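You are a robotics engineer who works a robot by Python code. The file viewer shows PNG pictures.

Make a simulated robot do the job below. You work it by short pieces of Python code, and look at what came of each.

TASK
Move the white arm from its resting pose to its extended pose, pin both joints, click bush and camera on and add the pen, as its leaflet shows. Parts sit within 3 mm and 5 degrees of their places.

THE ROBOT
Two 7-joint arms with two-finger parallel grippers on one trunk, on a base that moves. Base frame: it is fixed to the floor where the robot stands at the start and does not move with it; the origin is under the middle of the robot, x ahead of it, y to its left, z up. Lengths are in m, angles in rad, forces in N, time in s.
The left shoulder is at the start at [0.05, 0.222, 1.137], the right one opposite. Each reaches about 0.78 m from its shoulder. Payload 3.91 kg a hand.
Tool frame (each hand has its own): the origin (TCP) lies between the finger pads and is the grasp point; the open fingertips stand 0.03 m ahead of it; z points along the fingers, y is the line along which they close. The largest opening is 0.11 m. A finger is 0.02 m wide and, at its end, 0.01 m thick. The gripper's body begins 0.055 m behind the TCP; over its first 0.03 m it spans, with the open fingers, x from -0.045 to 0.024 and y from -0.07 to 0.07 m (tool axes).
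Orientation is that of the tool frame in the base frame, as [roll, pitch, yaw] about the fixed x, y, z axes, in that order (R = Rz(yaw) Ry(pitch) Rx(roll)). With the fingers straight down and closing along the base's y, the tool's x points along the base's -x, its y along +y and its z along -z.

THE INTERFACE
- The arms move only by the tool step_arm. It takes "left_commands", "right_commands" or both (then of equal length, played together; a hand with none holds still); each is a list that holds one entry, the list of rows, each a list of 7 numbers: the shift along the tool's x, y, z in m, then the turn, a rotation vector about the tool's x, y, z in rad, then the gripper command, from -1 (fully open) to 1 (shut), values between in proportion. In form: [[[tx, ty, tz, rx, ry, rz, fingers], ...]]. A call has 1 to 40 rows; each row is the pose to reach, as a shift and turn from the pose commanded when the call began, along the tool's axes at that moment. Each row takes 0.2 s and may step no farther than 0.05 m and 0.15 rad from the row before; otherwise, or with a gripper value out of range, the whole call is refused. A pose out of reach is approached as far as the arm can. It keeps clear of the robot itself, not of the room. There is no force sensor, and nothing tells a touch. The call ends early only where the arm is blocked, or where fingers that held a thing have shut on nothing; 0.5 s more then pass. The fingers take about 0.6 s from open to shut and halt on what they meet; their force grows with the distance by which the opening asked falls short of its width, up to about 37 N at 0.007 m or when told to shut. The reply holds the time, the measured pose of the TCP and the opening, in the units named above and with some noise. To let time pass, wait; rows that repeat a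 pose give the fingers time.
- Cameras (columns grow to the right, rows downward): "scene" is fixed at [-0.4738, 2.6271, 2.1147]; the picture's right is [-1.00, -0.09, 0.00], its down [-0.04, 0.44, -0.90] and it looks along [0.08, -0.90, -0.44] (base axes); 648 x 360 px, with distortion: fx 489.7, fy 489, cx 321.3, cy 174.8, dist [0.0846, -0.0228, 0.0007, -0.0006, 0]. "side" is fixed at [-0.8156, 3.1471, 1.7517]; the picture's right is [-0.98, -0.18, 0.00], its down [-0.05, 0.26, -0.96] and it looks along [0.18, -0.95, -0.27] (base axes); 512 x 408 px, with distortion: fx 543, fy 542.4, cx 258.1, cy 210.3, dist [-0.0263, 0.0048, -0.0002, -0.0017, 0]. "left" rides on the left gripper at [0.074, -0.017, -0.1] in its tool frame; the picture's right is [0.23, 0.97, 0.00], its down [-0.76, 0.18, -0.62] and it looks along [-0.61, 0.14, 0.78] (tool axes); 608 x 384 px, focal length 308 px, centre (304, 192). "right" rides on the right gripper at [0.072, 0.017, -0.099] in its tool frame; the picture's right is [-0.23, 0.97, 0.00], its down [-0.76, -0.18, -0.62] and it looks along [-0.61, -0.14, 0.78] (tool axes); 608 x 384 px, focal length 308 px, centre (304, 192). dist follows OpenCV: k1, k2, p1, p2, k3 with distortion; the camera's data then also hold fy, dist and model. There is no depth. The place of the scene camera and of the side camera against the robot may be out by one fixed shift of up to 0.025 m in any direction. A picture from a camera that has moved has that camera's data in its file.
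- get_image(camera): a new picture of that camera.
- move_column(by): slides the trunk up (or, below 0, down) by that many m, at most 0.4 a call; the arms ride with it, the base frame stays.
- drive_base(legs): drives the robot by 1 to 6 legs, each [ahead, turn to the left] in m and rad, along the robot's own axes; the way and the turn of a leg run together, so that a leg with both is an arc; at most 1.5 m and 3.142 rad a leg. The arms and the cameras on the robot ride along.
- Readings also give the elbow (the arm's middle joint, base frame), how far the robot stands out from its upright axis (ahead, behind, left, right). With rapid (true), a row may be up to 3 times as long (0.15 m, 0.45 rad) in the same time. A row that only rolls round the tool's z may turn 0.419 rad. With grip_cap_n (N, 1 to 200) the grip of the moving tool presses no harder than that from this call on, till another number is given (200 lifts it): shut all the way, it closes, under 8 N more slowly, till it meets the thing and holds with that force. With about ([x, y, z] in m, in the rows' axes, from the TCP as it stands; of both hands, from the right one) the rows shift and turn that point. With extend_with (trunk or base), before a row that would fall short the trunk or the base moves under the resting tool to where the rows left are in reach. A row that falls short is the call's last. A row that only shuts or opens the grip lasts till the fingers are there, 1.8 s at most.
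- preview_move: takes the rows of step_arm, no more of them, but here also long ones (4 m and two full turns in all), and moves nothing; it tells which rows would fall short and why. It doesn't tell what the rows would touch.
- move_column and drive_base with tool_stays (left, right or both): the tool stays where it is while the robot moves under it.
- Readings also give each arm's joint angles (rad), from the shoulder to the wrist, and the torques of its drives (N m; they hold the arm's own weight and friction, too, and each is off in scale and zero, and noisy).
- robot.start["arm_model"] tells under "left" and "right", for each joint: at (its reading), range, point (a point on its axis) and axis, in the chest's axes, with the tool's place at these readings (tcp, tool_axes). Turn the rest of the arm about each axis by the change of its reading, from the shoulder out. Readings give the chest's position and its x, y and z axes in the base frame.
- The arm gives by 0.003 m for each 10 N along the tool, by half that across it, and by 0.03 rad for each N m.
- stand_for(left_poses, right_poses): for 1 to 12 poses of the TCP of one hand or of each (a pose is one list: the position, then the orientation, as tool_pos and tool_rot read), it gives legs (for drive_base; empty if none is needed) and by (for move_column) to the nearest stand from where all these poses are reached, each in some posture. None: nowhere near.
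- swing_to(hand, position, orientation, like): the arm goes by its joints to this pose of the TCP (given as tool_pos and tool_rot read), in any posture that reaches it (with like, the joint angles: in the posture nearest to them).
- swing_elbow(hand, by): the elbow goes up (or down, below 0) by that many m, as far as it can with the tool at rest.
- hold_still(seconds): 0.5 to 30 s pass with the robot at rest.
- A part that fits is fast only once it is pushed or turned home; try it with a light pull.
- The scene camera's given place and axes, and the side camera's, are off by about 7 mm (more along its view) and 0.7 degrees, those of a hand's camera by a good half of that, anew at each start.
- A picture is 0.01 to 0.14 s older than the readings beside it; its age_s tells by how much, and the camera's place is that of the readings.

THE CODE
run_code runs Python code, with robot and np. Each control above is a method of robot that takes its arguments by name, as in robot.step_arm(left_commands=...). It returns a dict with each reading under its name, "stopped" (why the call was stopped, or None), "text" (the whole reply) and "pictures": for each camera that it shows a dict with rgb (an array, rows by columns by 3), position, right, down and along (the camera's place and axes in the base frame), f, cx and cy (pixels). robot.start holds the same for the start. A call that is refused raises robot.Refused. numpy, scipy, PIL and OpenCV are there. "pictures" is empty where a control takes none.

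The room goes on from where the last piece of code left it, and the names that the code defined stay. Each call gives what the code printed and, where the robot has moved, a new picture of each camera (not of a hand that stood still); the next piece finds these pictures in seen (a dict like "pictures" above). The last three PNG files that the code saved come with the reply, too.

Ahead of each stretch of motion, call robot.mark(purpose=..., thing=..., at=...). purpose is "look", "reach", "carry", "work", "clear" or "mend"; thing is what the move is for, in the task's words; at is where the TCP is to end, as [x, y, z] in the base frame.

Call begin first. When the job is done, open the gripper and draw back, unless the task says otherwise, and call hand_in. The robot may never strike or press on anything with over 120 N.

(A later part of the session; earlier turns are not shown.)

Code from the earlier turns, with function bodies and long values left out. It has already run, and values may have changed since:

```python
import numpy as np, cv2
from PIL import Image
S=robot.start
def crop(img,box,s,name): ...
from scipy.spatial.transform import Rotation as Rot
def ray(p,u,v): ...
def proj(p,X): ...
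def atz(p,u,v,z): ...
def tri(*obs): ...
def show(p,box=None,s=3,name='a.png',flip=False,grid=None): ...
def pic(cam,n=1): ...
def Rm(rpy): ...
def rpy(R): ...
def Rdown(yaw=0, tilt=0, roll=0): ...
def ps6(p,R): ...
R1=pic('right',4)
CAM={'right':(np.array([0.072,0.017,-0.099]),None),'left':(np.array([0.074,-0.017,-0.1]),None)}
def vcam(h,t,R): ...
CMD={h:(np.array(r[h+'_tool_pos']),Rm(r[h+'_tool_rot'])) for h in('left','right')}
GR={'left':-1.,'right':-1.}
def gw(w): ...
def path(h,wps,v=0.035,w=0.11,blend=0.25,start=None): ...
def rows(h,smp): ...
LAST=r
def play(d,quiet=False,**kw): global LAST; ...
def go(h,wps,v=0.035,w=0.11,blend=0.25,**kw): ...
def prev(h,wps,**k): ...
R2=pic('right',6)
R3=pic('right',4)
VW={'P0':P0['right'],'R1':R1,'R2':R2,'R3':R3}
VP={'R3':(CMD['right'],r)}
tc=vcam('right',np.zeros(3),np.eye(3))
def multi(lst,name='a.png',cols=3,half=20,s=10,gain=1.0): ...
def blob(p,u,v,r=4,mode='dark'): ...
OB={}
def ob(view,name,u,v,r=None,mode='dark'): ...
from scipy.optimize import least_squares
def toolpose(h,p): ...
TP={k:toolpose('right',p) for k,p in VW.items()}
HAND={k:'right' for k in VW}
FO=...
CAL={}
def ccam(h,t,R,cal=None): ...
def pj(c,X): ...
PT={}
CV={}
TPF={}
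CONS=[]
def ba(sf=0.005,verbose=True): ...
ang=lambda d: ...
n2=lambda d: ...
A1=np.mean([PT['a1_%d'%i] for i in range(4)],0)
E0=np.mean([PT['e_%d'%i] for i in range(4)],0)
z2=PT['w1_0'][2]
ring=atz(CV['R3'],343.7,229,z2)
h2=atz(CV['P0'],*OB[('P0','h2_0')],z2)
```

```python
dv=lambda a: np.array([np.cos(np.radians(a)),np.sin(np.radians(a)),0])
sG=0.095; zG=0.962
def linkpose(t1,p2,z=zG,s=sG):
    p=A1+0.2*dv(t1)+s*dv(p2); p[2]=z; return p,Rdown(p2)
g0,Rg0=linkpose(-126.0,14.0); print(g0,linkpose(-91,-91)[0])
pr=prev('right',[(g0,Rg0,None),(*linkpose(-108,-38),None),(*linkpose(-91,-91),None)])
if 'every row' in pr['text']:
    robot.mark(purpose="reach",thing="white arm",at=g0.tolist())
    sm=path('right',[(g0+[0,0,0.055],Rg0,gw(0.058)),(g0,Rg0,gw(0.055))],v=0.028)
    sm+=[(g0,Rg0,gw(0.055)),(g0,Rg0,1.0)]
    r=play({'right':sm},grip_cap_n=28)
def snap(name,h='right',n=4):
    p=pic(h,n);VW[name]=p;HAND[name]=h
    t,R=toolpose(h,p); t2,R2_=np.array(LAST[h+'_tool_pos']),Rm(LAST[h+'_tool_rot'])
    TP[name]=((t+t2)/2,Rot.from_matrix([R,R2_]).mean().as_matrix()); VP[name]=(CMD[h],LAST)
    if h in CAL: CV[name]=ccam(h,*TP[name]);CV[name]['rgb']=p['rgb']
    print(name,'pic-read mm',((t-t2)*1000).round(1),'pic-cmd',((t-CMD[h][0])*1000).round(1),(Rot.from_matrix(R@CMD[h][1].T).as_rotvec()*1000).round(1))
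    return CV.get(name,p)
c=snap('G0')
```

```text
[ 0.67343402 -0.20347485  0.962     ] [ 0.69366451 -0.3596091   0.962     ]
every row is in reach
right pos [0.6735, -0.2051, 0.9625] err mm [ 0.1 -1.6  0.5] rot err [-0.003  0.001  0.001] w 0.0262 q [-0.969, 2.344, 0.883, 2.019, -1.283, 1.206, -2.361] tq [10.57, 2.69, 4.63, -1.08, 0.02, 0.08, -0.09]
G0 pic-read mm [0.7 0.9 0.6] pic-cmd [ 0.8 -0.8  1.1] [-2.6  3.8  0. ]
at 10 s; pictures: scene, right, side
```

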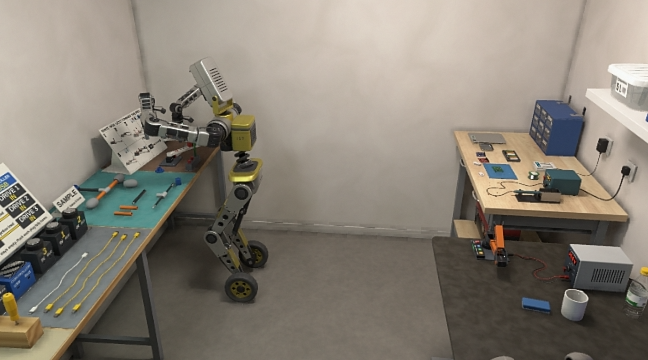

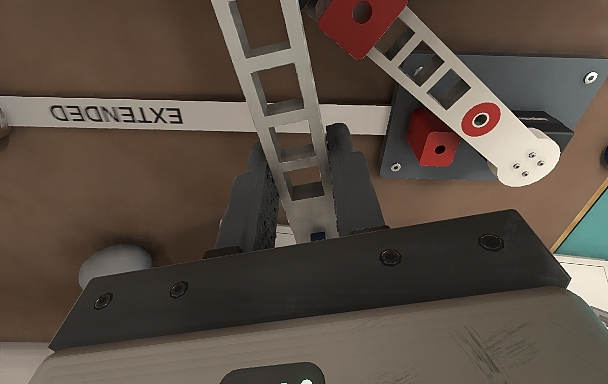

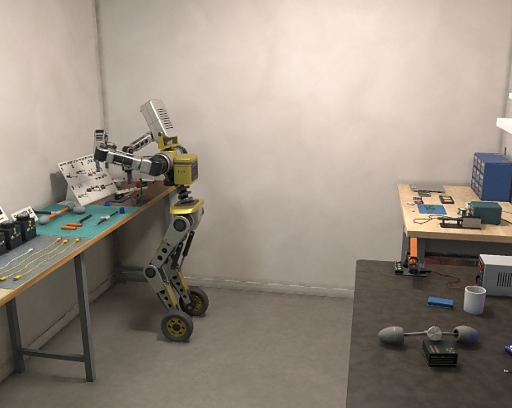

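```python
c=CV['G0']
nm=['s_fr','b1','h1_0','b2_0','a1_0','a1_1','a1_2','a1_3','w1_0','w2_0','w3_0','w4_0']
multi([(c,*pj(c,PT[n])) for n in nm],'a.png',4,14,10,1.2)
for n,rr,m in[('s_fr',7,'bright'),('b1',8,'darkred'),('h1_0',8,'dark'),('b2_0',14,'darkred'),('a1_0',5,'dark'),('a1_1',5,'dark'),('a1_2',5,'dark'),('a1_3',5,'dark')]:
    q=pj(c,PT[n]);print(n,q.round(1),blob(c,*q,rr,m))
show(c,(230,100,370,250),6,'b.png',grid=10)
```

```text
s_fr [394.1 165.5] (395.91, 166.81)
b1 [437.8 146.8] (439.77, 149.06)
h1_0 [477.5 117.7] (479.73, 118.44)
b2_0 [360.   11.4] (362.78, -2.64)
a1_0 [529.  153.3] (531.22, 154.91)
a1_1 [537.  161.1] (539.84, 163.12)
a1_2 [521.5 171.6] (524.39, 173.56)
a1_3 [513.8 164. ] (515.81, 165.9)
at 10 s; pictures: a.png, b.png
```

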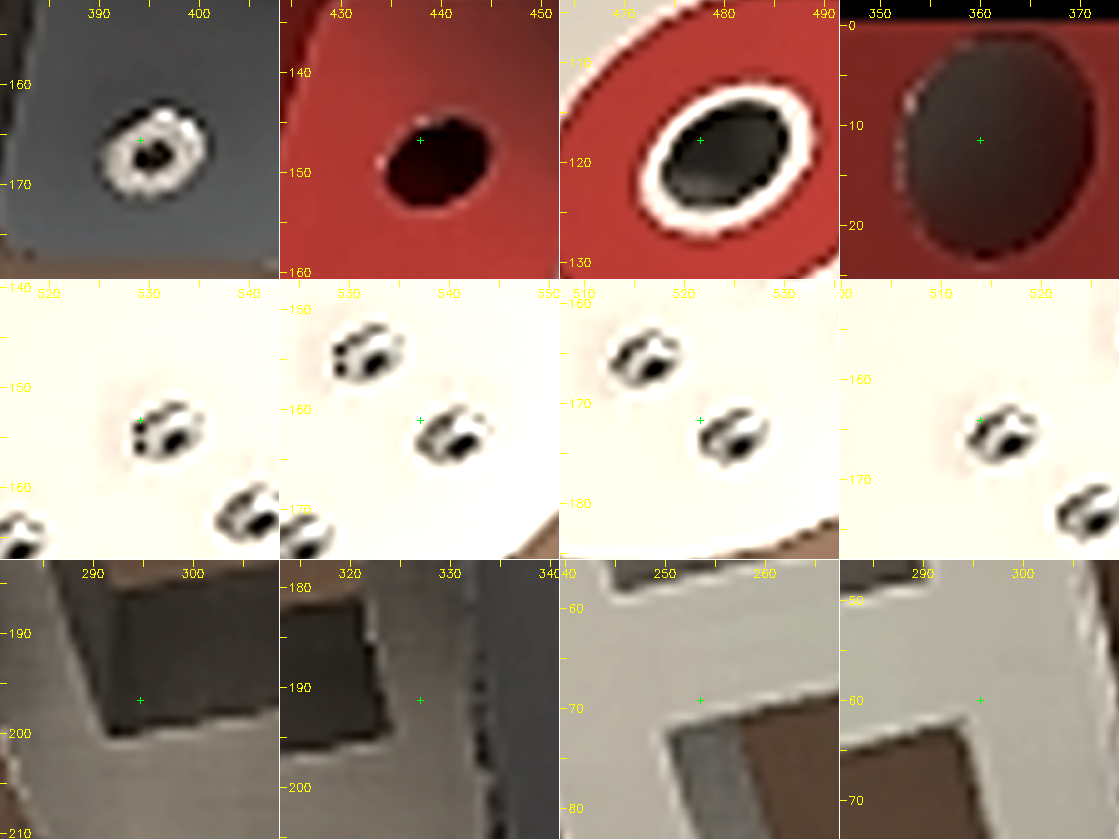

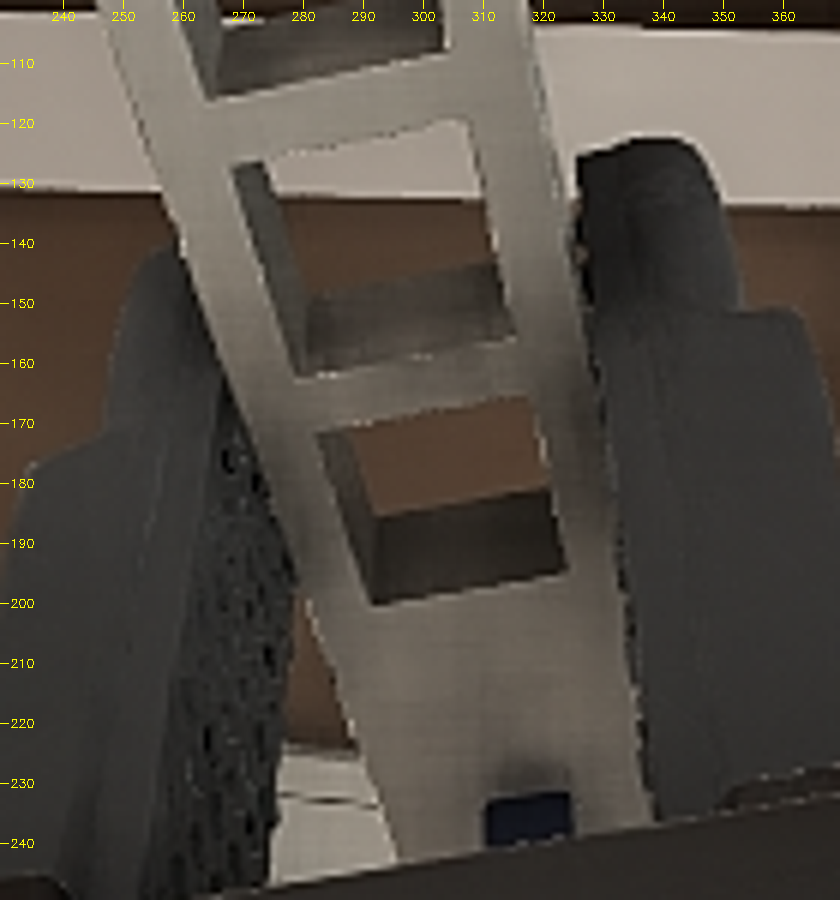

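```python
for n,uv in dict(s_fr=(395.4,167.0),b1=(439.6,149.1),h1_0=(480.1,119.3),b2_0=(361.7,11.9),a1_0=(531.9,154.5),a1_1=(540.1,162.7),a1_2=(524.8,173.3),a1_3=(516.1,165.7)).items(): ob('G0',n,*uv)
ob('G0','s_nl',590,78,4,'dark')
FO['right'].append((0.0262,1,1,325.3,125.4))
ba()
A1=np.mean([PT['a1_%d'%i] for i in range(4)],0);E0=np.mean([PT['e_%d'%i] for i in range(4)],0)
print('A1',A1,'E',E0,'L1',n2(E0-A1),ang(E0-A1),'h1',n2(PT['h1_0']-A1),ang(PT['h1_0']-A1),'b2',n2(PT['b2_0']-A1),ang(PT['b2_0']-A1))
print('b1',n2(PT['b1']-A1),ang(PT['b1']-A1),'tgt',n2(PT['tgt']-A1),ang(PT['tgt']-A1),'plate',ang(PT['s_fr']-PT['s_fl']))
z2=PT['w1_0'][2]
c=CV['G0']
wa=(atz(c,291.2,200.6,z2)+atz(c,324.2,195,z2))/2; wb=(atz(c,250.1,72.3,z2)+atz(c,294.3,62,z2))/2
print(wa,wb,ang(wa-wb),ang(wa-E0),n2(wa-E0))
t,R=TPF['G0'];print(R.T@(wa-t),R.T@(wb-t),R.T@(E0-t),t-CMD['right'][0],Rot.from_matrix(R@CMD['right'][1].T).as_rotvec())
```

```text
cost 13.5 n 67 cal [ 6.6  2.6 -5.3 -4.3 -1.3  4.5 -0.7 -0.3  0.2] sd [0.7 0.5 1.2 3.2 3.3 2.2 4.3 0.2 1. ]
G0 [-0.1  0.  -0.6 -0.9  0.5 -0.4]
P0 [ 0.4 -0.5  0.2 -0.2 -1.3 -1.1]
R1 [-0.6 -0.1  0.1 -0.1  0.8 -0.1]
R3 [ 0.3  0.5  0.3  1.  -0.6  0.8]
tgt [ 0.6923 -0.4542  0.8667] [1.6 1.6 2.6]
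s_fr [ 0.7348 -0.1282  0.8573] [1.7 1.2 2.8]
s_fl [ 0.7368 -0.0117  0.8558] [2.4 2.9 4.4]
s_nl [ 0.6613 -0.0106  0.856 ] [1.3 2.2 3. ]
b1 [ 0.6977 -0.1139  0.8904] [1.4 1.3 2.5]
b2_0 [ 0.6119 -0.1841  0.942 ] [0.7 0.7 1.9]
h1_0 [ 0.6686 -0.1054  0.9071] [1.2 1.4 2.6]
a1_0 [ 0.6909 -0.0659  0.9075] [1.3 1.5 2.3]
a1_1 [ 0.6968 -0.0579  0.9072] [1.3 1.6 2.3]
a1_2 [ 0.7049 -0.0638  0.9074] [1.4 1.6 2.4]
a1_3 [ 0.6992 -0.0716  0.9071] [1.4 1.5 2.4]
e_0 [ 0.5777 -0.232   0.9561] [0.7 0.6 1.8]
e_1 [ 0.5752 -0.2223  0.9558] [0.7 0.6 1.8]
e_2 [ 0.5848 -0.2201  0.9561] [0.8 0.6 1.8]
e_3 [ 0.5872 -0.2297  0.9562] [0.8 0.6 1.8]
BR [ 0.8013 -0.2826  0.8506] [2.8 1.2 4.1]
bush [ 0.6484 -0.5685  0.8715] [1.7 2.2 2.9]
stud_0 [ 0.7114 -0.1933  0.9671] [1.4 0.8 2.3]
w1_0 [ 0.6876 -0.2075  0.9552] [1.  0.7 1.7]
w2_0 [ 0.684  -0.1923  0.9553] [1.  0.7 1.7]
w3_0 [ 0.6285 -0.2219  0.9551] [0.8 0.7 1.7]
w4_0 [ 0.6252 -0.2068  0.9552] [0.8 0.7 1.7]
A1 [ 0.69796368 -0.06480186  0.90730626] E [ 0.58123378 -0.22602668  0.95603821] L1 0.19904600248020796 -125.90526910164725 h1 0.05016481522989454 -125.88835541395602 b2 0.14709253941228673 -125.81834757537554
b1 0.04912519730322713 -90.25121540447901 tgt 0.3894745197517877 -90.83964331701141 plate -90.99361869908924
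[ 0.68680633 -0.20190247  0.95519113] [ 0.62721852 -0.21555581  0.95519113] 12.905401696697352 12.871567232820615 0.10829376340193418
[-0.01336517 -0.00048793  0.00699576] [0.04775491 0.00069584 0.00722832] [0.09490952 0.00167064 0.00656048] [ 0.00030833 -0.00116518  0.00023702] [-0.00365598  0.00306552  0.00025566]
at 10 s; pictures: none, as the robot has not moved
```

```python
OFF=np.array([0.0004,-0.001,-0.0002])   # readings minus command
n=20; s=np.arange(1,n+1)/n; s=0.5*s+0.5*(3*s*s-2*s**3)
sm=[]
for a in s:
    t1=-125.9+a*(125.9-90.85); p2=12.9+a*(-90.85-12.9)
    p=A1+0.1993*dv(t1)+0.095*dv(p2)-OFF; p[2]=zG
    sm.append((p,Rdown(p2+1.1*(1-a)-0.6*a),1.0))
print(sm[0][0],CMD['right'][0],sm[-1][0])
robot.mark(purpose="work",thing="white arm",at=sm[-1][0].tolist())
r=play({'right':sm})
c=snap('G1')
show(c,(190,0,400,250),4,'a.png',grid=10)
L2=pic('left',4); show(L2,(0,0,340,200),3,'b.png',grid=20)
```

```text
[ 0.67712122 -0.21088219  0.962     ] [ 0.67343402 -0.20347485  0.962     ] [ 0.69319782 -0.35806948  0.962     ]
right pos [0.6955, -0.359, 0.9625] err mm [ 2.3 -0.9  0.5] rot err [-0.001  0.003  0.004] w 0.0257 q [-0.705, 2.108, 0.49, 1.824, -1.232, 1.213, -1.049] tq [9.83, 5.62, 5.37, -0.74, 0.53, -0.51, 0.15]
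G1 pic-read mm [-0.4 -0.6 -1.2] pic-cmd [ 1.9 -1.5 -0.7] [ 2.2 -0.3  3.5]
at 14 s; pictures: scene, right, side, a.png, b.png
```

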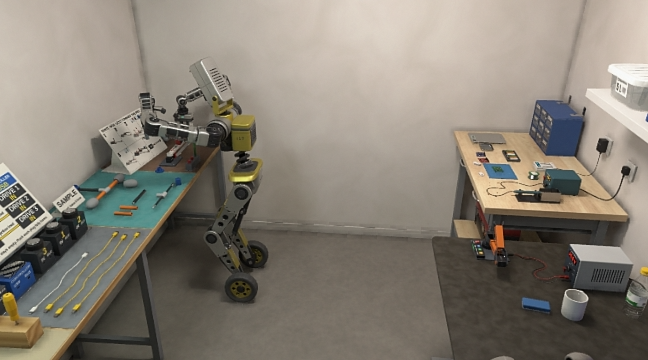

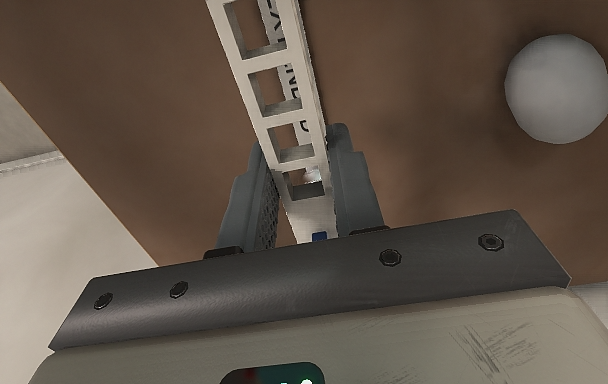

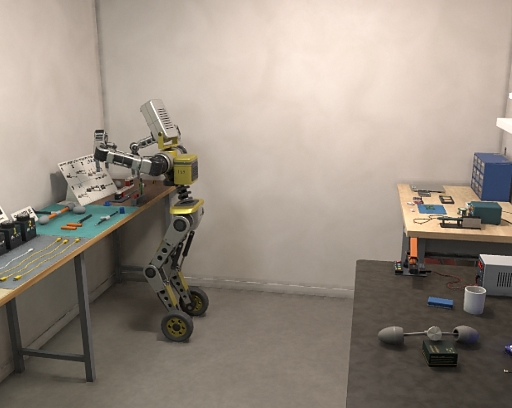

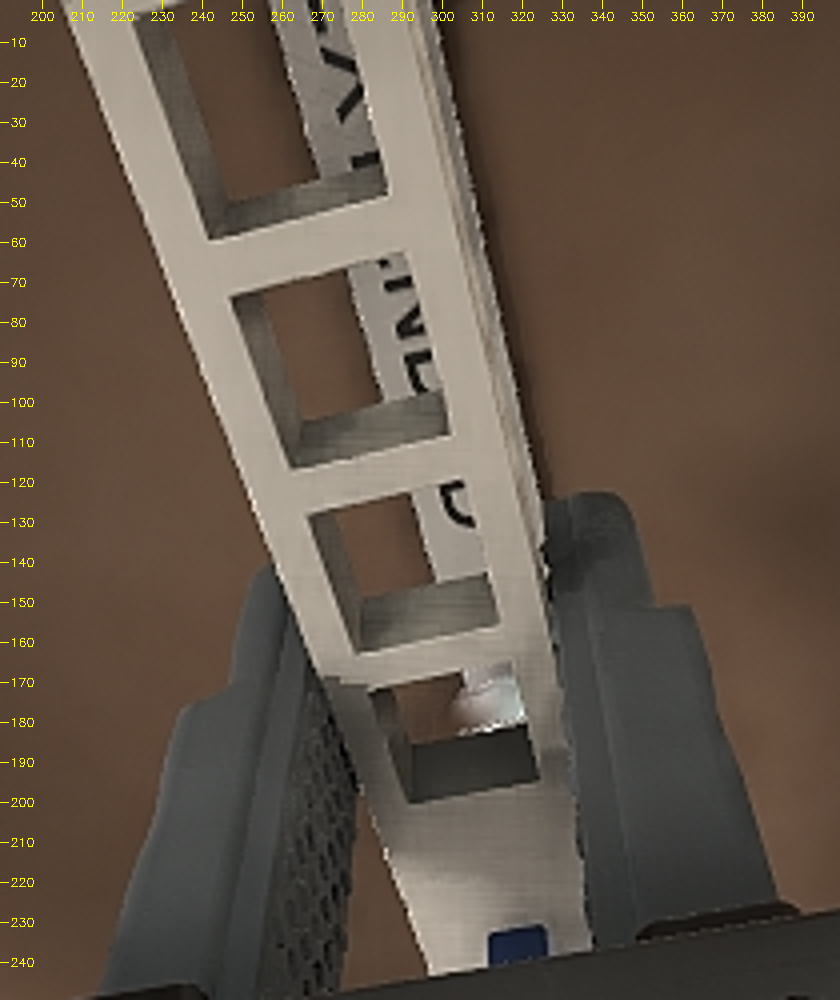

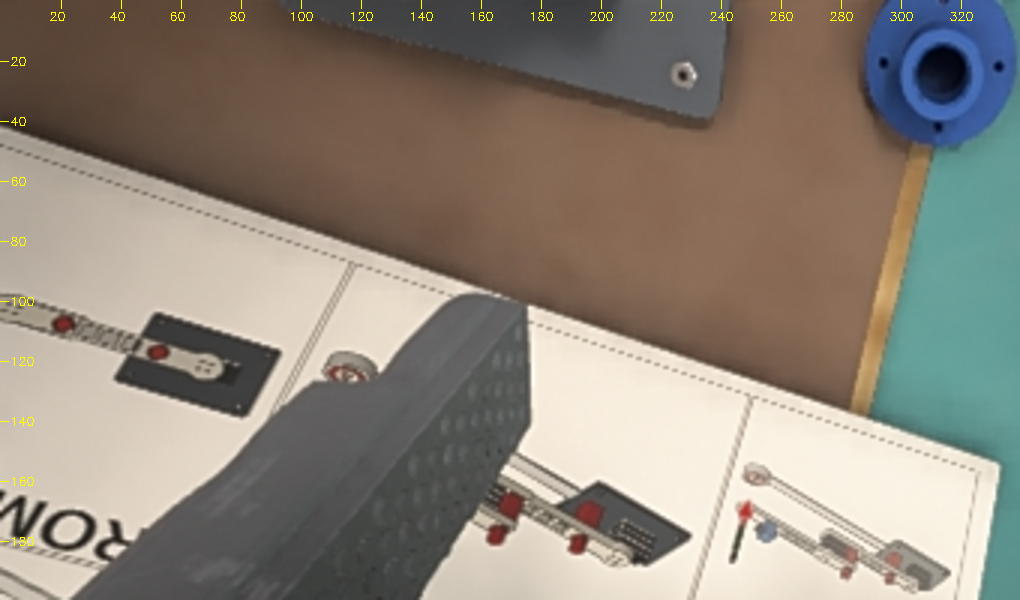

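```python
c=CV['G1']
DIR=-90.85
def lat(p): d=p-A1; return np.array([d@dv(DIR),d@dv(DIR+90)]).round(4)
wa=(atz(c,291.7,200.5,z2)+atz(c,324.3,194.3,z2))/2; wb=(atz(c,246.8,73.5,z2)+atz(c,290.7,61.8,z2))/2; wc=(atz(c,241.8,59.5,z2)+atz(c,286.6,48.2,z2))/2
print(lat(wa),lat(wb),lat(wc),ang(wa-wb),ang(wa-wc))
E=wa-0.1083*dv(ang(wa-wc));print('elbow',lat(E),ang(E-A1))
zt=0.850
print('tape G1',[lat(atz(c,u,v,zt)) for u,v in[(258,5),(268.5,43),(276.5,68),(285,98),(298,144),(298,2),(311,62),(322,112)]])
print('tape G0',[lat(atz(CV['G0'],u,v,zt)) for u,v in[(235,101.7),(235,131.2),(365,104.8),(365,134.1)]])
print('tape R3',[lat(atz(CV['R3'],u,v,zt)) for u,v in[(285,116.5),(285,135),(365,117.6),(365,135.5)]])
```

```text
[0.3074 0.0013] [0.2465 0.0016] [0.2418 0.0015] -91.05236585881777 -90.95151209956332
elbow [0.1991 0.0015] -90.40847978088216
tape G1 [array([ 0.2382, -0.0122]), array([ 0.2601, -0.0126]), array([ 0.2764, -0.0121]), array([ 0.2981, -0.0123]), array([ 0.3373, -0.0127]), array([0.2425, 0.0117]), array([0.2782, 0.0116]), array([0.3151, 0.0116])]
tape G0 [array([ 0.1897, -0.0114]), array([0.1924, 0.0126]), array([ 0.0942, -0.0116]), array([0.0906, 0.0124])]
tape R3 [array([ 0.18  , -0.0121]), array([0.1807, 0.0123]), array([ 0.0854, -0.0116]), array([0.0822, 0.0121])]
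at 14 s; pictures: none, as the robot has not moved
```

```python
p,R=CMD['right']; q=p+[-0.002,0,0]
robot.mark(purpose="work",thing="white arm",at=q.tolist())
r=play({'right':[((p+q)/2,R,1.),(q,R,1.)]})
c=snap('G2')
def edgefit(c,a,b,w=4,n=12,ch=None):
    """refine an edge between pixel points a and b; returns subpixel points"""
    g=c['rgb'].astype(np.float32); g=g.mean(2) if ch is None else ch(g).astype(np.float32)
    a,b=np.array(a,float),np.array(b,float); d=(b-a)/np.linalg.norm(b-a); nn=np.array([-d[1],d[0]]); out=[]
    ts=np.arange(-w,w+.01,.1)
    for s in np.linspace(0,1,n):
        q=a+s*(b-a); P=q+ts[:,None]*nn
        v=cv2.remap(g,P[:,0:1].astype(np.float32),P[:,1:2].astype(np.float32),cv2.INTER_CUBIC)[:,0]
        gr=np.abs(np.convolve(np.gradient(v),np.ones(9)/9,'same')); k=gr.argmax(); m=(np.abs(ts-ts[k])<1)
        out.append(q+nn*(ts[m]*gr[m]).sum()/gr[m].sum())
    return np.array(out)
for nm in('G1','G2'):
    c=CV[nm];res={}
    for k,(a,b) in dict(linkL=((207,5),(256,135)),tapeL1=((258,5),(268,40)),tapeL2=((277,70),(285,97)),tapeL3=((293,126),(297.5,142))).items():
        P=np.array([lat(atz(c,*uv,z2 if 'link' in k else zt)) for uv in edgefit(c,a,b,5)])
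        print(nm,k,P.mean(0).round(4),'slope deg',np.degrees(np.polyfit(P[:,0],P[:,1],1)[0]).round(2))
show(c,(190,0,400,250),4,'a.png',grid=10)
```

```text
right pos [0.6941, -0.3598, 0.9624] err mm [ 2.9 -1.7  0.4] rot err [-0.003  0.002  0.001] w 0.0257 q [-0.7, 2.103, 0.487, 1.833, -1.236, 1.213, -1.04] tq [9.52, 5.71, 5.13, -0.42, 0.43, -0.3, 0.03]
G2 pic-read mm [-0.5 -0.2  0.2] pic-cmd [ 2.4 -1.9  0.6] [ 0.5  0.6 -0.8]
G1 linkL [ 0.2453 -0.0113] slope deg -0.3
G1 tapeL1 [ 0.248  -0.0122] slope deg 0.39
G1 tapeL2 [ 0.2874 -0.0124] slope deg -0.31
G1 tapeL3 [ 0.3281 -0.0124] slope deg -0.4
G2 linkL [ 0.246  -0.0127] slope deg -0.44
G2 tapeL1 [ 0.2489 -0.0123] slope deg 0.53
G2 tapeL2 [ 0.2883 -0.0122] slope deg 0.54
G2 tapeL3 [ 0.3291 -0.0121] slope deg -0.06
at 15 s; pictures: scene, side, a.png
```

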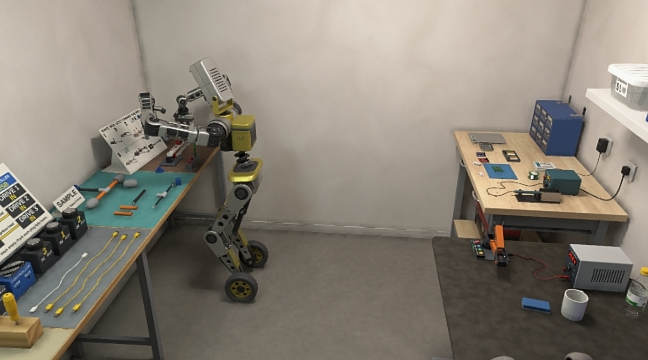

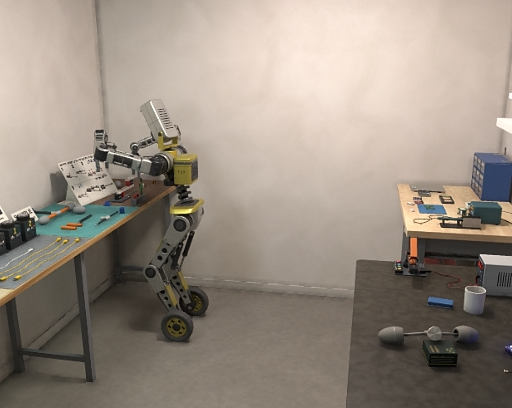

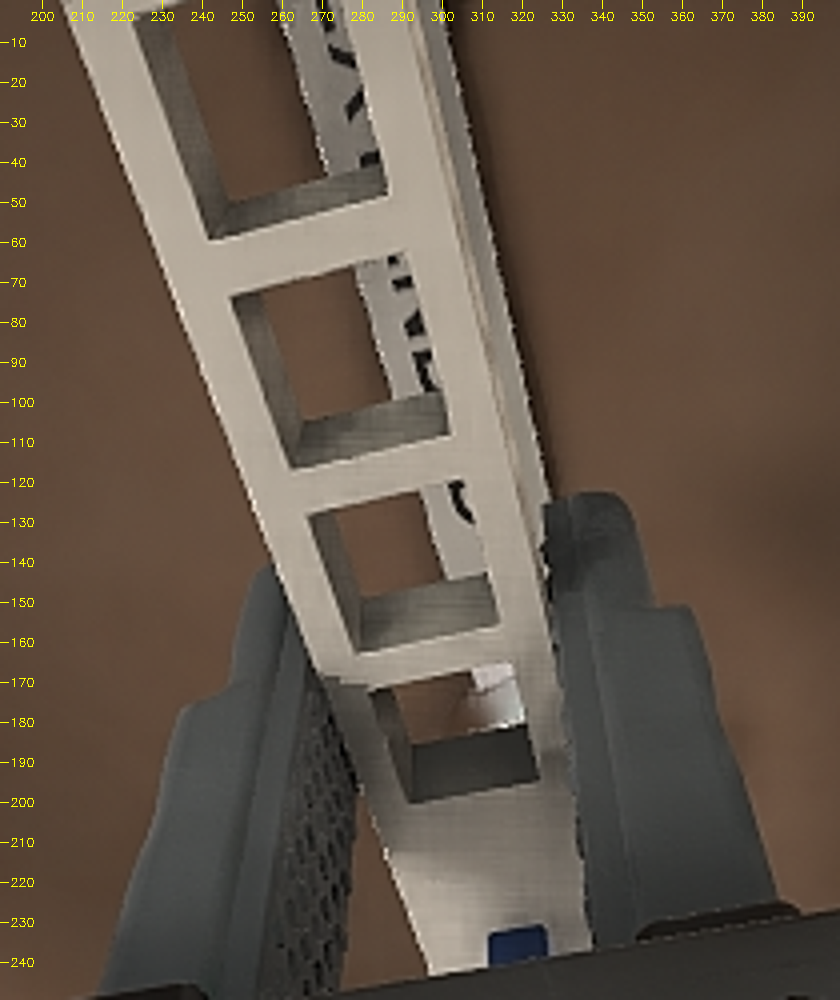

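```python
c=CV['P0']
print('pins',atz(c,515.7,127.7,0.905),atz(c,554.7,120.3,0.905),'pen base',atz(c,470,128,0.886),[atz(c,511,169,z).round(3) for z in(0.98,1.0,1.02)])
p,R=CMD['right']
prev('left',[((0.56,0.56,1.14),Rdown(35),None)])
```

```text
pins [ 0.54510325 -0.03014323  0.905     ] [0.54564709 0.01929931 0.905     ] pen base [ 0.54297661 -0.08255534  0.886     ] [array([ 0.553, -0.072,  0.98 ]), array([ 0.535, -0.085,  1.   ]), array([ 0.518, -0.098,  1.02 ])]
left hand would fall short: row 13, 14, 15, 16, 17 (row 13: joint 1, 6 at its end (1 is at the shoulder); short by 0.021 m and 0.017 rad; another posture of the arm reaches the last pose; with extend_with the robot looks for a place from which the rows are in reach)
at 15 s; pictures: scene, side
```

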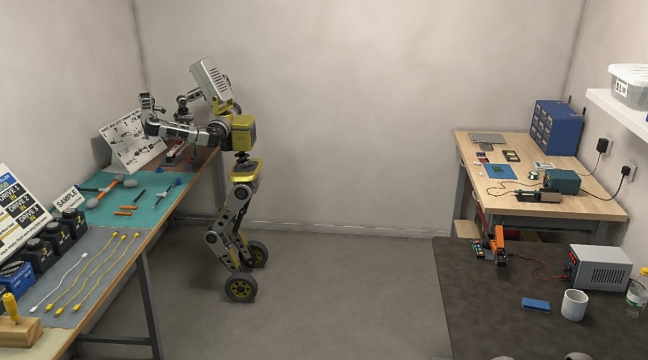

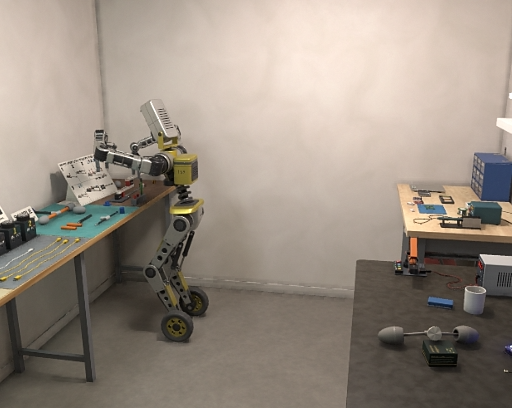

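```python
def prevl(h,wps):
    r=robot.preview_move(**{h+'_commands':[rows(h,[(np.array(p,float),R,GR[h]) for p,R in wps])]}); print(r['text']); return r
prevl('left',[((0.62,0.58,1.10),Rdown(45,10))])
prevl('left',[((0.58,0.62,1.08),Rdown(45,20))])
p,R=CMD['right']
for tl in(0,15):
    Rp=Rdown(-90,tl)
    prevl('right',[(p+[0,0,.1],R),((0.60,0.0,1.08),Rp),((0.546,0.02,0.92),Rp),((0.546,0.02,1.0),Rp),((0.697,-0.115,1.0),Rp),((0.697,-0.115,0.93),Rp),((0.697,-0.115,1.02),Rp),((0.546,-0.03,0.92),Rp),((0.546,-0.03,1.08),Rp),((0.696,-0.212,1.05),Rp)])
for yw in(-65,-30,25):
    prevl('right',[(p+[0,0,.1],R),((0.60,0.0,1.08),Rdown(-90)),((0.55,0.237,1.0),Rdown(yw)),((0.55,0.237,0.885),Rdown(yw))])
```

```text
every row is in reach
every row is in reach
right hand would fall short: row 2, 3, 4, 5, 6, 8, 9, 10 (row 2: joint 1, 2 at its end (1 is at the shoulder); short by 0.089 m and 0.0 rad; another posture of the arm reaches the last pose; with extend_with the robot looks for a place from which the rows are in reach)
right hand would fall short: row 2, 3, 4, 5, 6, 7, 8, 9, 10 (row 2: joint 1, 2 at its end (1 is at the shoulder); short by 0.125 m and 0.087 rad; another posture of the arm reaches the last pose; with extend_with the robot looks for a place from which the rows are in reach)
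right hand would fall short: row 2, 3, 4 (row 2: joint 1, 2 at its end (1 is at the shoulder); short by 0.089 m and 0.0 rad; no clear posture reaches the last pose from here; it does with the tool turned by [0.244, 0.105, 0.0] rad about the base axes; with extend_with the robot looks for a place from which the rows are in reach)
right hand would fall short: row 2, 3, 4 (row 2: joint 1, 2 at its end (1 is at the shoulder); short by 0.089 m and 0.0 rad; no clear posture reaches the last pose from here; it does with the tool turned by [0.244, 0.07, 0.0] rad about the base axes; with extend_with the robot looks for a place from which the rows are in reach)
right hand would fall short: row 2, 3, 4 (row 2: joint 1, 2 at its end (1 is at the shoulder); short by 0.089 m and 0.0 rad; no clear posture reaches the last pose from here; it does with the tool turned by [0.244, 0.105, 0.0] rad about the base axes; with extend_with the robot looks for a place from which the rows are in reach)
at 15 s; pictures: scene, side
```

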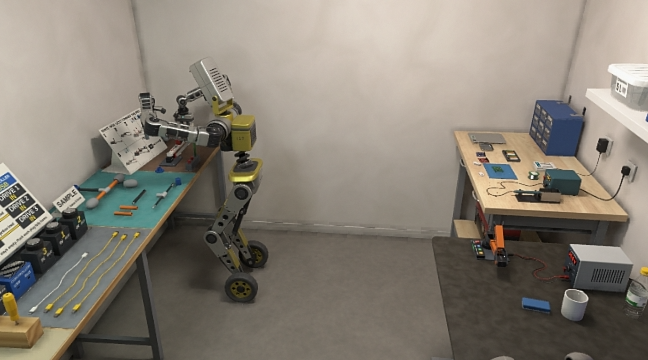

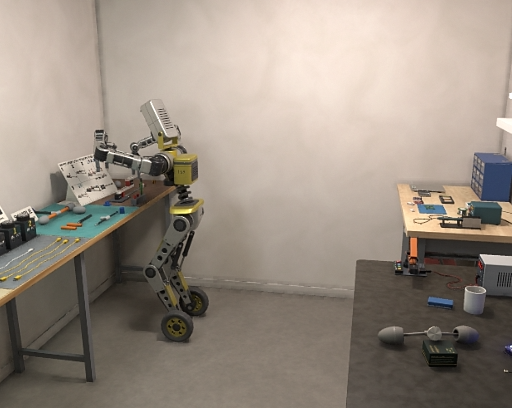

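```python
AM=S['arm_model']
def fk(h,q,chest=None,full=False):
    m=AM[h];R=np.eye(3);t=np.zeros(3);pts=[]
    for i in range(7):
        a=np.array(m['axis'][i],float);a/=np.linalg.norm(a);p=np.array(m['point'][i])
        pts.append(R@p+t)
        Ri=Rot.from_rotvec(a*(q[i]-m['at'][i])).as_matrix()
        t=t+R@(p-Ri@p);R=R@Ri
    cp,cR=chest or (np.array(LAST['chest position']),np.array(LAST['chest axes']).T)
    P=cp+cR@(R@np.array(m['tcp'])+t);RR=cR@R@np.array(m['tool_axes']).T
    return (P,RR,[cp+cR@x for x in pts]) if full else (P,RR)
def ik(h,p,R,q0,chest=None):
    rg=np.array(AM[h]['range']);q0=np.clip(q0,rg[:,0]+.04,rg[:,1]-.04)
    def f(q):
        P,RR=fk(h,q,chest);return np.r_[(P-p)*100,Rot.from_matrix(RR@R.T).as_rotvec()*30,(q-q0)*.05,np.maximum(0,.3-np.minimum(q-rg[:,0],rg[:,1]-q))*.5]
    s=least_squares(f,q0,bounds=(rg[:,0]+.03,rg[:,1]-.03));return s.x,np.linalg.norm(s.fun[:6])/100
qn=np.array(LAST['right_joint angles']);print(fk('right',qn)[0],Rot.from_matrix(fk('right',qn)[1]@CMD['right'][1].T).as_rotvec(),CMD['right'][0])
for k,(cm,rr) in VP.items():
    P,RR=fk('right',rr['right_joint angles'],(np.array(rr['chest position']),np.array(rr['chest axes']).T))
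    print(k,'fk-cmd',((P-cm[0])*1000).round(1),(Rot.from_matrix(RR@cm[1].T).as_rotvec()*1000).round(1),'read-cmd',((rr['right_tool_pos']-cm[0])*1000).round(1),rr['chest position'])
qa,e=ik('right',np.array([0.68,-0.35,1.10]),Rdown(-91),qn);print(qa.round(2),e)
q=np.array([1.87,0.37,-1.47,1.48,-1.3,1.8,-1.0])
for nm,p,R in[('hover',(0.58,0.06,1.06),Rdown(-90,15)),('pin2',(0.546,0.025,0.915),Rdown(-90,15)),('h1',(0.697,-0.11,0.935),Rdown(-90,15)),('pin1up',(0.546,-0.025,1.05),Rdown(-90,15)),('h2',(0.696,-0.207,0.99),Rdown(-90,15)),('cam',(0.55,0.23,0.885),Rdown(-65,-28)),('stud',(0.693,-0.41,1.0),Rdown(-91,-28)),('bush',(0.648,-0.57,0.885),Rdown(-91,0)),('ring',(0.692,-0.455,0.99),Rdown(-91,0)),('pen',(0.545,-0.08,0.99),Rdown(-91,0)),('penup',(0.545,-0.08,1.12),Rdown(-91,0)),('penring',(0.692,-0.455,1.13),Rdown(-91,0))]:
    q,e=ik('right',np.array(p),R,q);print(nm,q.round(2),round(e,4),fk('right',q,full=True)[2][3].round(2))
    if nm=='hover':qb=q.copy()
for a in np.linspace(0,1,11):
    P,R,pts=fk('right',qa+a*(qb-qa),full=True);print(round(a,1),P.round(3),R[:,2].round(2),pts[3].round(2))
```

```text
[ 0.69209609 -0.36014034  0.9620958 ] [-0.00058039  0.00226983 -0.00052583] [ 0.69119782 -0.35806948  0.962     ]
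R3 fk-cmd [ 0.1 -1.7  0.4] [-1.   0.4  1.4] read-cmd [-0.2 -0.8 -1.7] [0.2796, -0.0008, 1.1373]
G0 fk-cmd [ 0.7 -1.4  0.5] [-3.9  1.8 -1. ] read-cmd [ 0.1 -1.6  0.5] [0.2796, -0.0009, 1.1376]
G1 fk-cmd [ 0.7 -2.6  0.5] [-1.3  2.3  3.5] read-cmd [ 2.3 -0.9  0.5] [0.2794, -0.0011, 1.1373]
G2 fk-cmd [ 0.9 -2.1  0.1] [-0.6  2.3 -0.5] read-cmd [ 2.9 -1.7  0.4] [0.2795, -0.0011, 1.1373]
[-0.43  2.14  0.59  1.77 -1.05  1.55 -1.08] 5.04754468558159e-07
hover [ 2.04 -0.09 -1.63  1.64 -1.08  1.71  0.11] 0.0 [ 0.59 -0.18  1.27]
pin2 [ 1.83 -0.07 -1.89  1.91 -1.34  1.43  0.32] 0.0 [ 0.62 -0.18  1.21]
h1 [ 1.88  0.38 -2.    1.77 -1.41  1.47 -0.27] 0.0 [ 0.6  -0.32  1.21]
pin1up [ 2.16  0.17 -1.71  2.03 -1.    1.56  0.17] 0.0 [ 0.58 -0.26  1.3 ]
h2 [ 2.05  0.68 -2.05  1.9  -1.38  1.55 -0.47] 0.0 [ 0.55 -0.4   1.24]
cam [ 1.33 -0.22 -1.64  1.47 -1.64  1.07 -0.35] 0.0 [ 0.61 -0.14  1.07]
stud [ 1.49  1.38 -1.37  1.5  -1.11  1.61 -1.4 ] 0.0 [ 0.4  -0.51  1.13]
bush [ 1.34  1.5  -1.53  1.39 -1.55  1.38 -1.66] 0.0 [ 0.37 -0.52  1.13]
ring [ 1.57  1.36 -1.43  1.62 -1.56  1.71 -1.29] 0.0 [ 0.41 -0.51  1.14]
pen [ 1.67  0.56 -1.48  2.35 -1.41  1.61  0.24] 0.0 [ 0.59 -0.36  1.16]
penup [ 2.03  0.56 -1.35  2.16 -0.98  1.71  0.14] 0.0 [ 0.56 -0.36  1.26]
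penring [ 2.55  1.15 -2.29  1.44 -1.24  1.82 -1.36] 0.0 [ 0.42 -0.49  1.24]
0.0 [ 0.68 -0.35  1.1 ] [ 0. -0. -1.] [ 0.42 -0.47  1.29]
0.1 [ 0.657 -0.402  1.09 ] [ 0.05  0.17 -0.98] [ 0.37 -0.5   1.24]
0.2 [ 0.645 -0.414  1.059] [ 0.09  0.37 -0.92] [ 0.35 -0.52  1.18]
0.3 [ 0.653 -0.386  1.028] [ 0.09  0.56 -0.82] [ 0.36 -0.52  1.11]
0.4 [ 0.673 -0.324  1.012] [ 0.01  0.7  -0.71] [ 0.4  -0.5   1.06]
0.5 [ 0.691 -0.239  1.019] [-0.12  0.76 -0.63] [ 0.46 -0.47  1.04]
0.6 [ 0.691 -0.146  1.042] [-0.27  0.72 -0.63] [ 0.52 -0.43  1.04]
0.7 [ 0.669 -0.061  1.068] [-0.39  0.58 -0.72] [ 0.58 -0.37  1.08]
0.8 [0.632 0.006 1.081] [-0.39  0.34 -0.86] [ 0.61 -0.31  1.14]
0.9 [0.597 0.047 1.076] [-0.25  0.05 -0.97] [ 0.62 -0.24  1.21]
1.0 [0.58 0.06 1.06] [-0.   -0.26 -0.97] [ 0.59 -0.18  1.27]
at 15 s; pictures: none, as the robot has not moved
```

```python
p,R=CMD['right']
e=np.array([0.685,-0.30,1.14])
robot.mark(purpose="clear",thing="white arm",at=e.tolist())
g=gw(0.052)
GR['right']=g
sm=[(p,R,g)]+path('right',[(p+[0,0,0.07],R,g),(e,R,g)])
pr=robot.preview_move(right_commands=[rows('right',sm)]);print(pr['text'])
sl=path('left',[((0.60,0.60,1.10),Rdown(45,15),None)],v=0.045)
pl=robot.preview_move(left_commands=[rows('left',sl)]);print(pl['text'])
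if 'every row' in pr['text'] and 'every row' in pl['text']:
    sl=[(CMD['left'][0],CMD['left'][1],-1.)]+sl
    r=play({'right':sm,'left':sl})
    print(r['left_elbow'])
    c=snap('U1')
    show(c,(220,0,420,250),4,'a.png',grid=10)
```

```text
every row is in reach
every row is in reach
right pos [0.6865, -0.3012, 1.1405] err mm [ 1.5 -1.2  0.5] rot err [-0.001  0.002  0.001] w 0.0521 q [-0.445, 2.292, 0.684, 1.719, -0.923, 1.58, -0.991] tq [8.7, 5.73, 4.53, -2.69, 0.04, -0.03, 0.0]
left pos [0.6007, 0.6001, 1.0987] err mm [ 0.7  0.1 -1.3] rot err [-0.007 -0.    -0.005] w 0.11 q [1.908, 1.669, -1.374, 1.578, -1.768, 1.894, -2.532] tq [4.2, -4.01, 5.58, 0.62, -0.27, -0.18, 0.09]
[0.3214, 0.5215, 1.1383]
U1 pic-read mm [0.5 1.4 0.2] pic-cmd [2.  0.2 0.7] [ 0.2  1.1 -1.2]
at 18 s; pictures: scene, right, left, side, a.png
```

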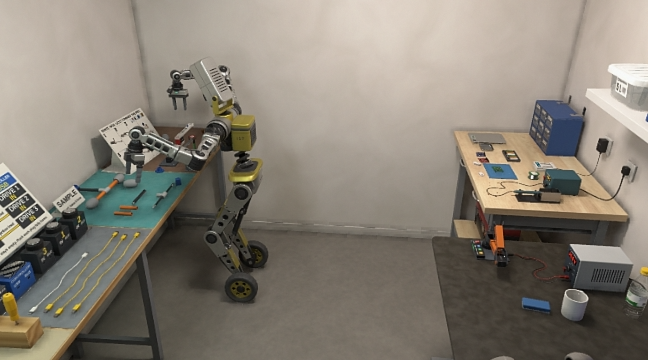

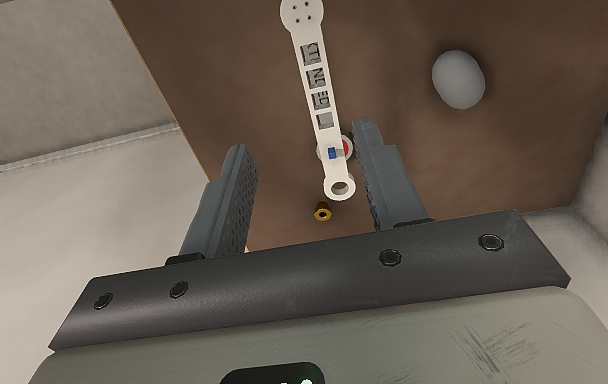

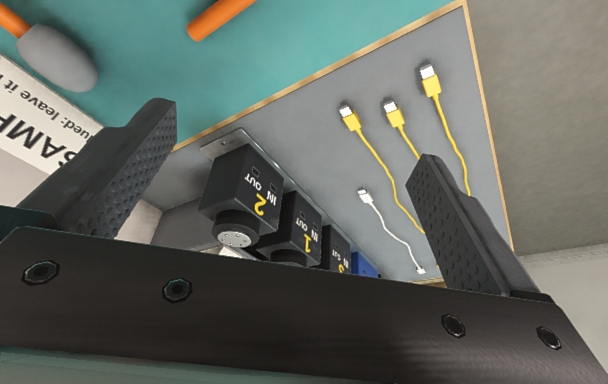

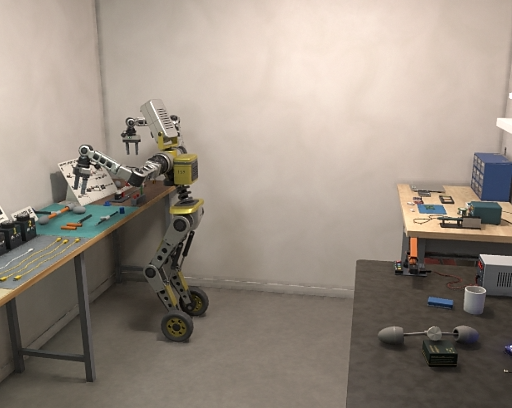

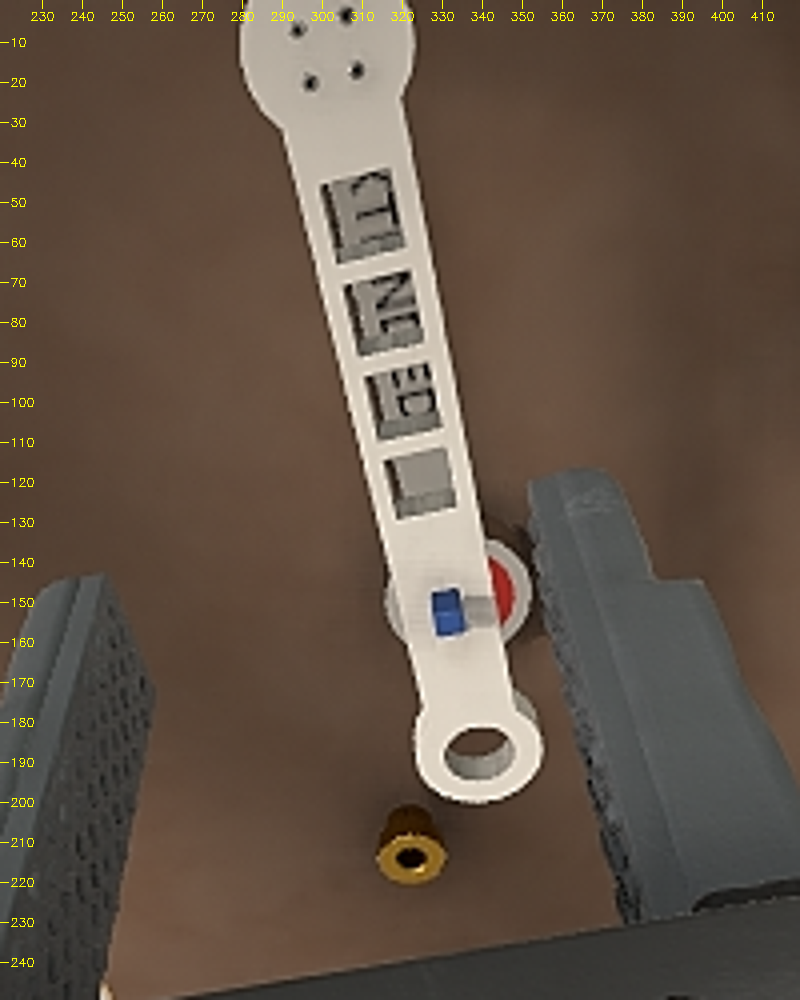

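```python
ob('U1','bush',322.2,213.9)
FO['right']+=[(0.0521,1,1,351.5,120.0),(0.0521,-1,1,245.3,143.0)]
ba(verbose=False)
A1=np.mean([PT['a1_%d'%i] for i in range(4)],0); z2=PT['w1_0'][2]
c=CV['U1']
E=np.mean([atz(c,*blob(c,u,v,4),z2+.001) for u,v in[(294,7),(306,3.5),(297,20),(308.7,17)]],0)
ring=atz(c,339.3,187.7,z2)
print(A1,z2,PT['bush'],'elbow',lat(E),'ring',lat(ring),'tgt',lat(PT['tgt']),'tgt here',lat(atz(c,334,149,PT['tgt'][2])),ang(ring-E))
pts=np.array([(0.546,0.02,0.905),(0.546,-0.03,0.905),(0.545,-0.08,0.99),(0.697,-0.115,0.907),(0.696,-0.212,0.955),(0.698,-0.065,0.907)])
for t in[(0.585,0.07,1.09),(0.56,0.07,1.08),(0.55,0.08,1.08),(0.56,0.04,1.09)]:
    print(t,pj(ccam('right',t,Rdown(-90,15)),pts).round().tolist())
```

```text
cost 17.1 n 73 cal [ 6.4  2.6 -5.1 -4.2 -1.6  4.6 -1.1 -0.3  0.2] sd [0.6 0.4 1.2 2.8 2.5 1.9 4.  0.2 1. ]
[ 0.69810692 -0.06480621  0.90701202] 0.9549360199869362 [ 0.64835838 -0.56855161  0.87136672] elbow [0.2002 0.0001] ring [ 0.3898 -0.0013] tgt [ 0.3895 -0.0001] tgt here [ 0.3895 -0.0009] -91.2761459202741
(0.585, 0.07, 1.09) [[262.0, 67.0], [277.0, 109.0], [292.0, 201.0], [418.0, 138.0], [423.0, 213.0], [423.0, 105.0]]
(0.56, 0.07, 1.08) [[288.0, 67.0], [301.0, 110.0], [316.0, 205.0], [443.0, 139.0], [444.0, 216.0], [450.0, 105.0]]
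(0.55, 0.08, 1.08) [[301.0, 74.0], [312.0, 115.0], [328.0, 208.0], [450.0, 143.0], [451.0, 218.0], [459.0, 111.0]]
(0.56, 0.04, 1.09) [[278.0, 28.0], [293.0, 79.0], [309.0, 179.0], [443.0, 114.0], [445.0, 197.0], [451.0, 75.0]]
at 18 s; pictures: none, as the robot has not moved
```

```python
RP=Rdown(-90,15); t=np.array([0.558,0.065,1.08])
qb,e=ik('right',t,RP,qb);print(qb,e)
robot.mark(purpose="reach",thing="pin",at=[0.546,0.025,0.915])
r=robot.swing_to(hand='right',position=t.tolist(),orientation=rpy(RP),like=qb.tolist());LAST=r
print(r['text'])
CMD['right']=(t,RP)
c=snap('H1')
show(c,(230,20,520,250),4,'a.png',grid=10)
```

```text
[ 2.11221765 -0.10354979 -1.60235536  1.65195091 -1.00057459  1.70823776  0.14306459] 2.95670595161056e-07
clock: 23.5
left_tool_pos: [0.6004, 0.5999, 1.0984]
left_tool_rot: [-3.136, 0.259, -2.36]
left_width: 0.11
left_joint angles: [1.991, 1.669, -1.447, 1.581, -1.778, 1.902, -2.532]
left_joint torques: [4.81, -4.85, 5.32, 0.34, -0.16, -0.28, 0.0]
left_elbow: [0.323, 0.5206, 1.1326]
right_tool_pos: [0.5594, 0.0647, 1.0799]
right_tool_rot: [-3.139, 0.261, 1.571]
right_width: 0.0521
right_joint angles: [2.089, -0.098, -1.581, 1.655, -1.018, 1.73, 0.155]
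right_joint torques: [9.87, 3.5, 4.47, -2.04, -0.02, 0.27, 0.01]
right_elbow: [0.5828, -0.1712, 1.2813]
trunk travel left (down, up): [-0.379, 0.103]
robot x, y, heading: [0.2815, 0.0029, -0.002]
stands out: [0.378, 0.293, 0.657, 0.293]
chest position: [0.2795, -0.0007, 1.1368]
chest axes: [[1.0, 0.0, 0.0001], [0.0, 1.0, -0.0002], [-0.0001, 0.0002, 1.0]]
H1 pic-read mm [ 1.   0.2 -1.1] pic-cmd [ 2.4 -0.1 -1.2] [ 2.3  3.2 -0.8]
at 23 s; pictures: scene, right, side, a.png
```

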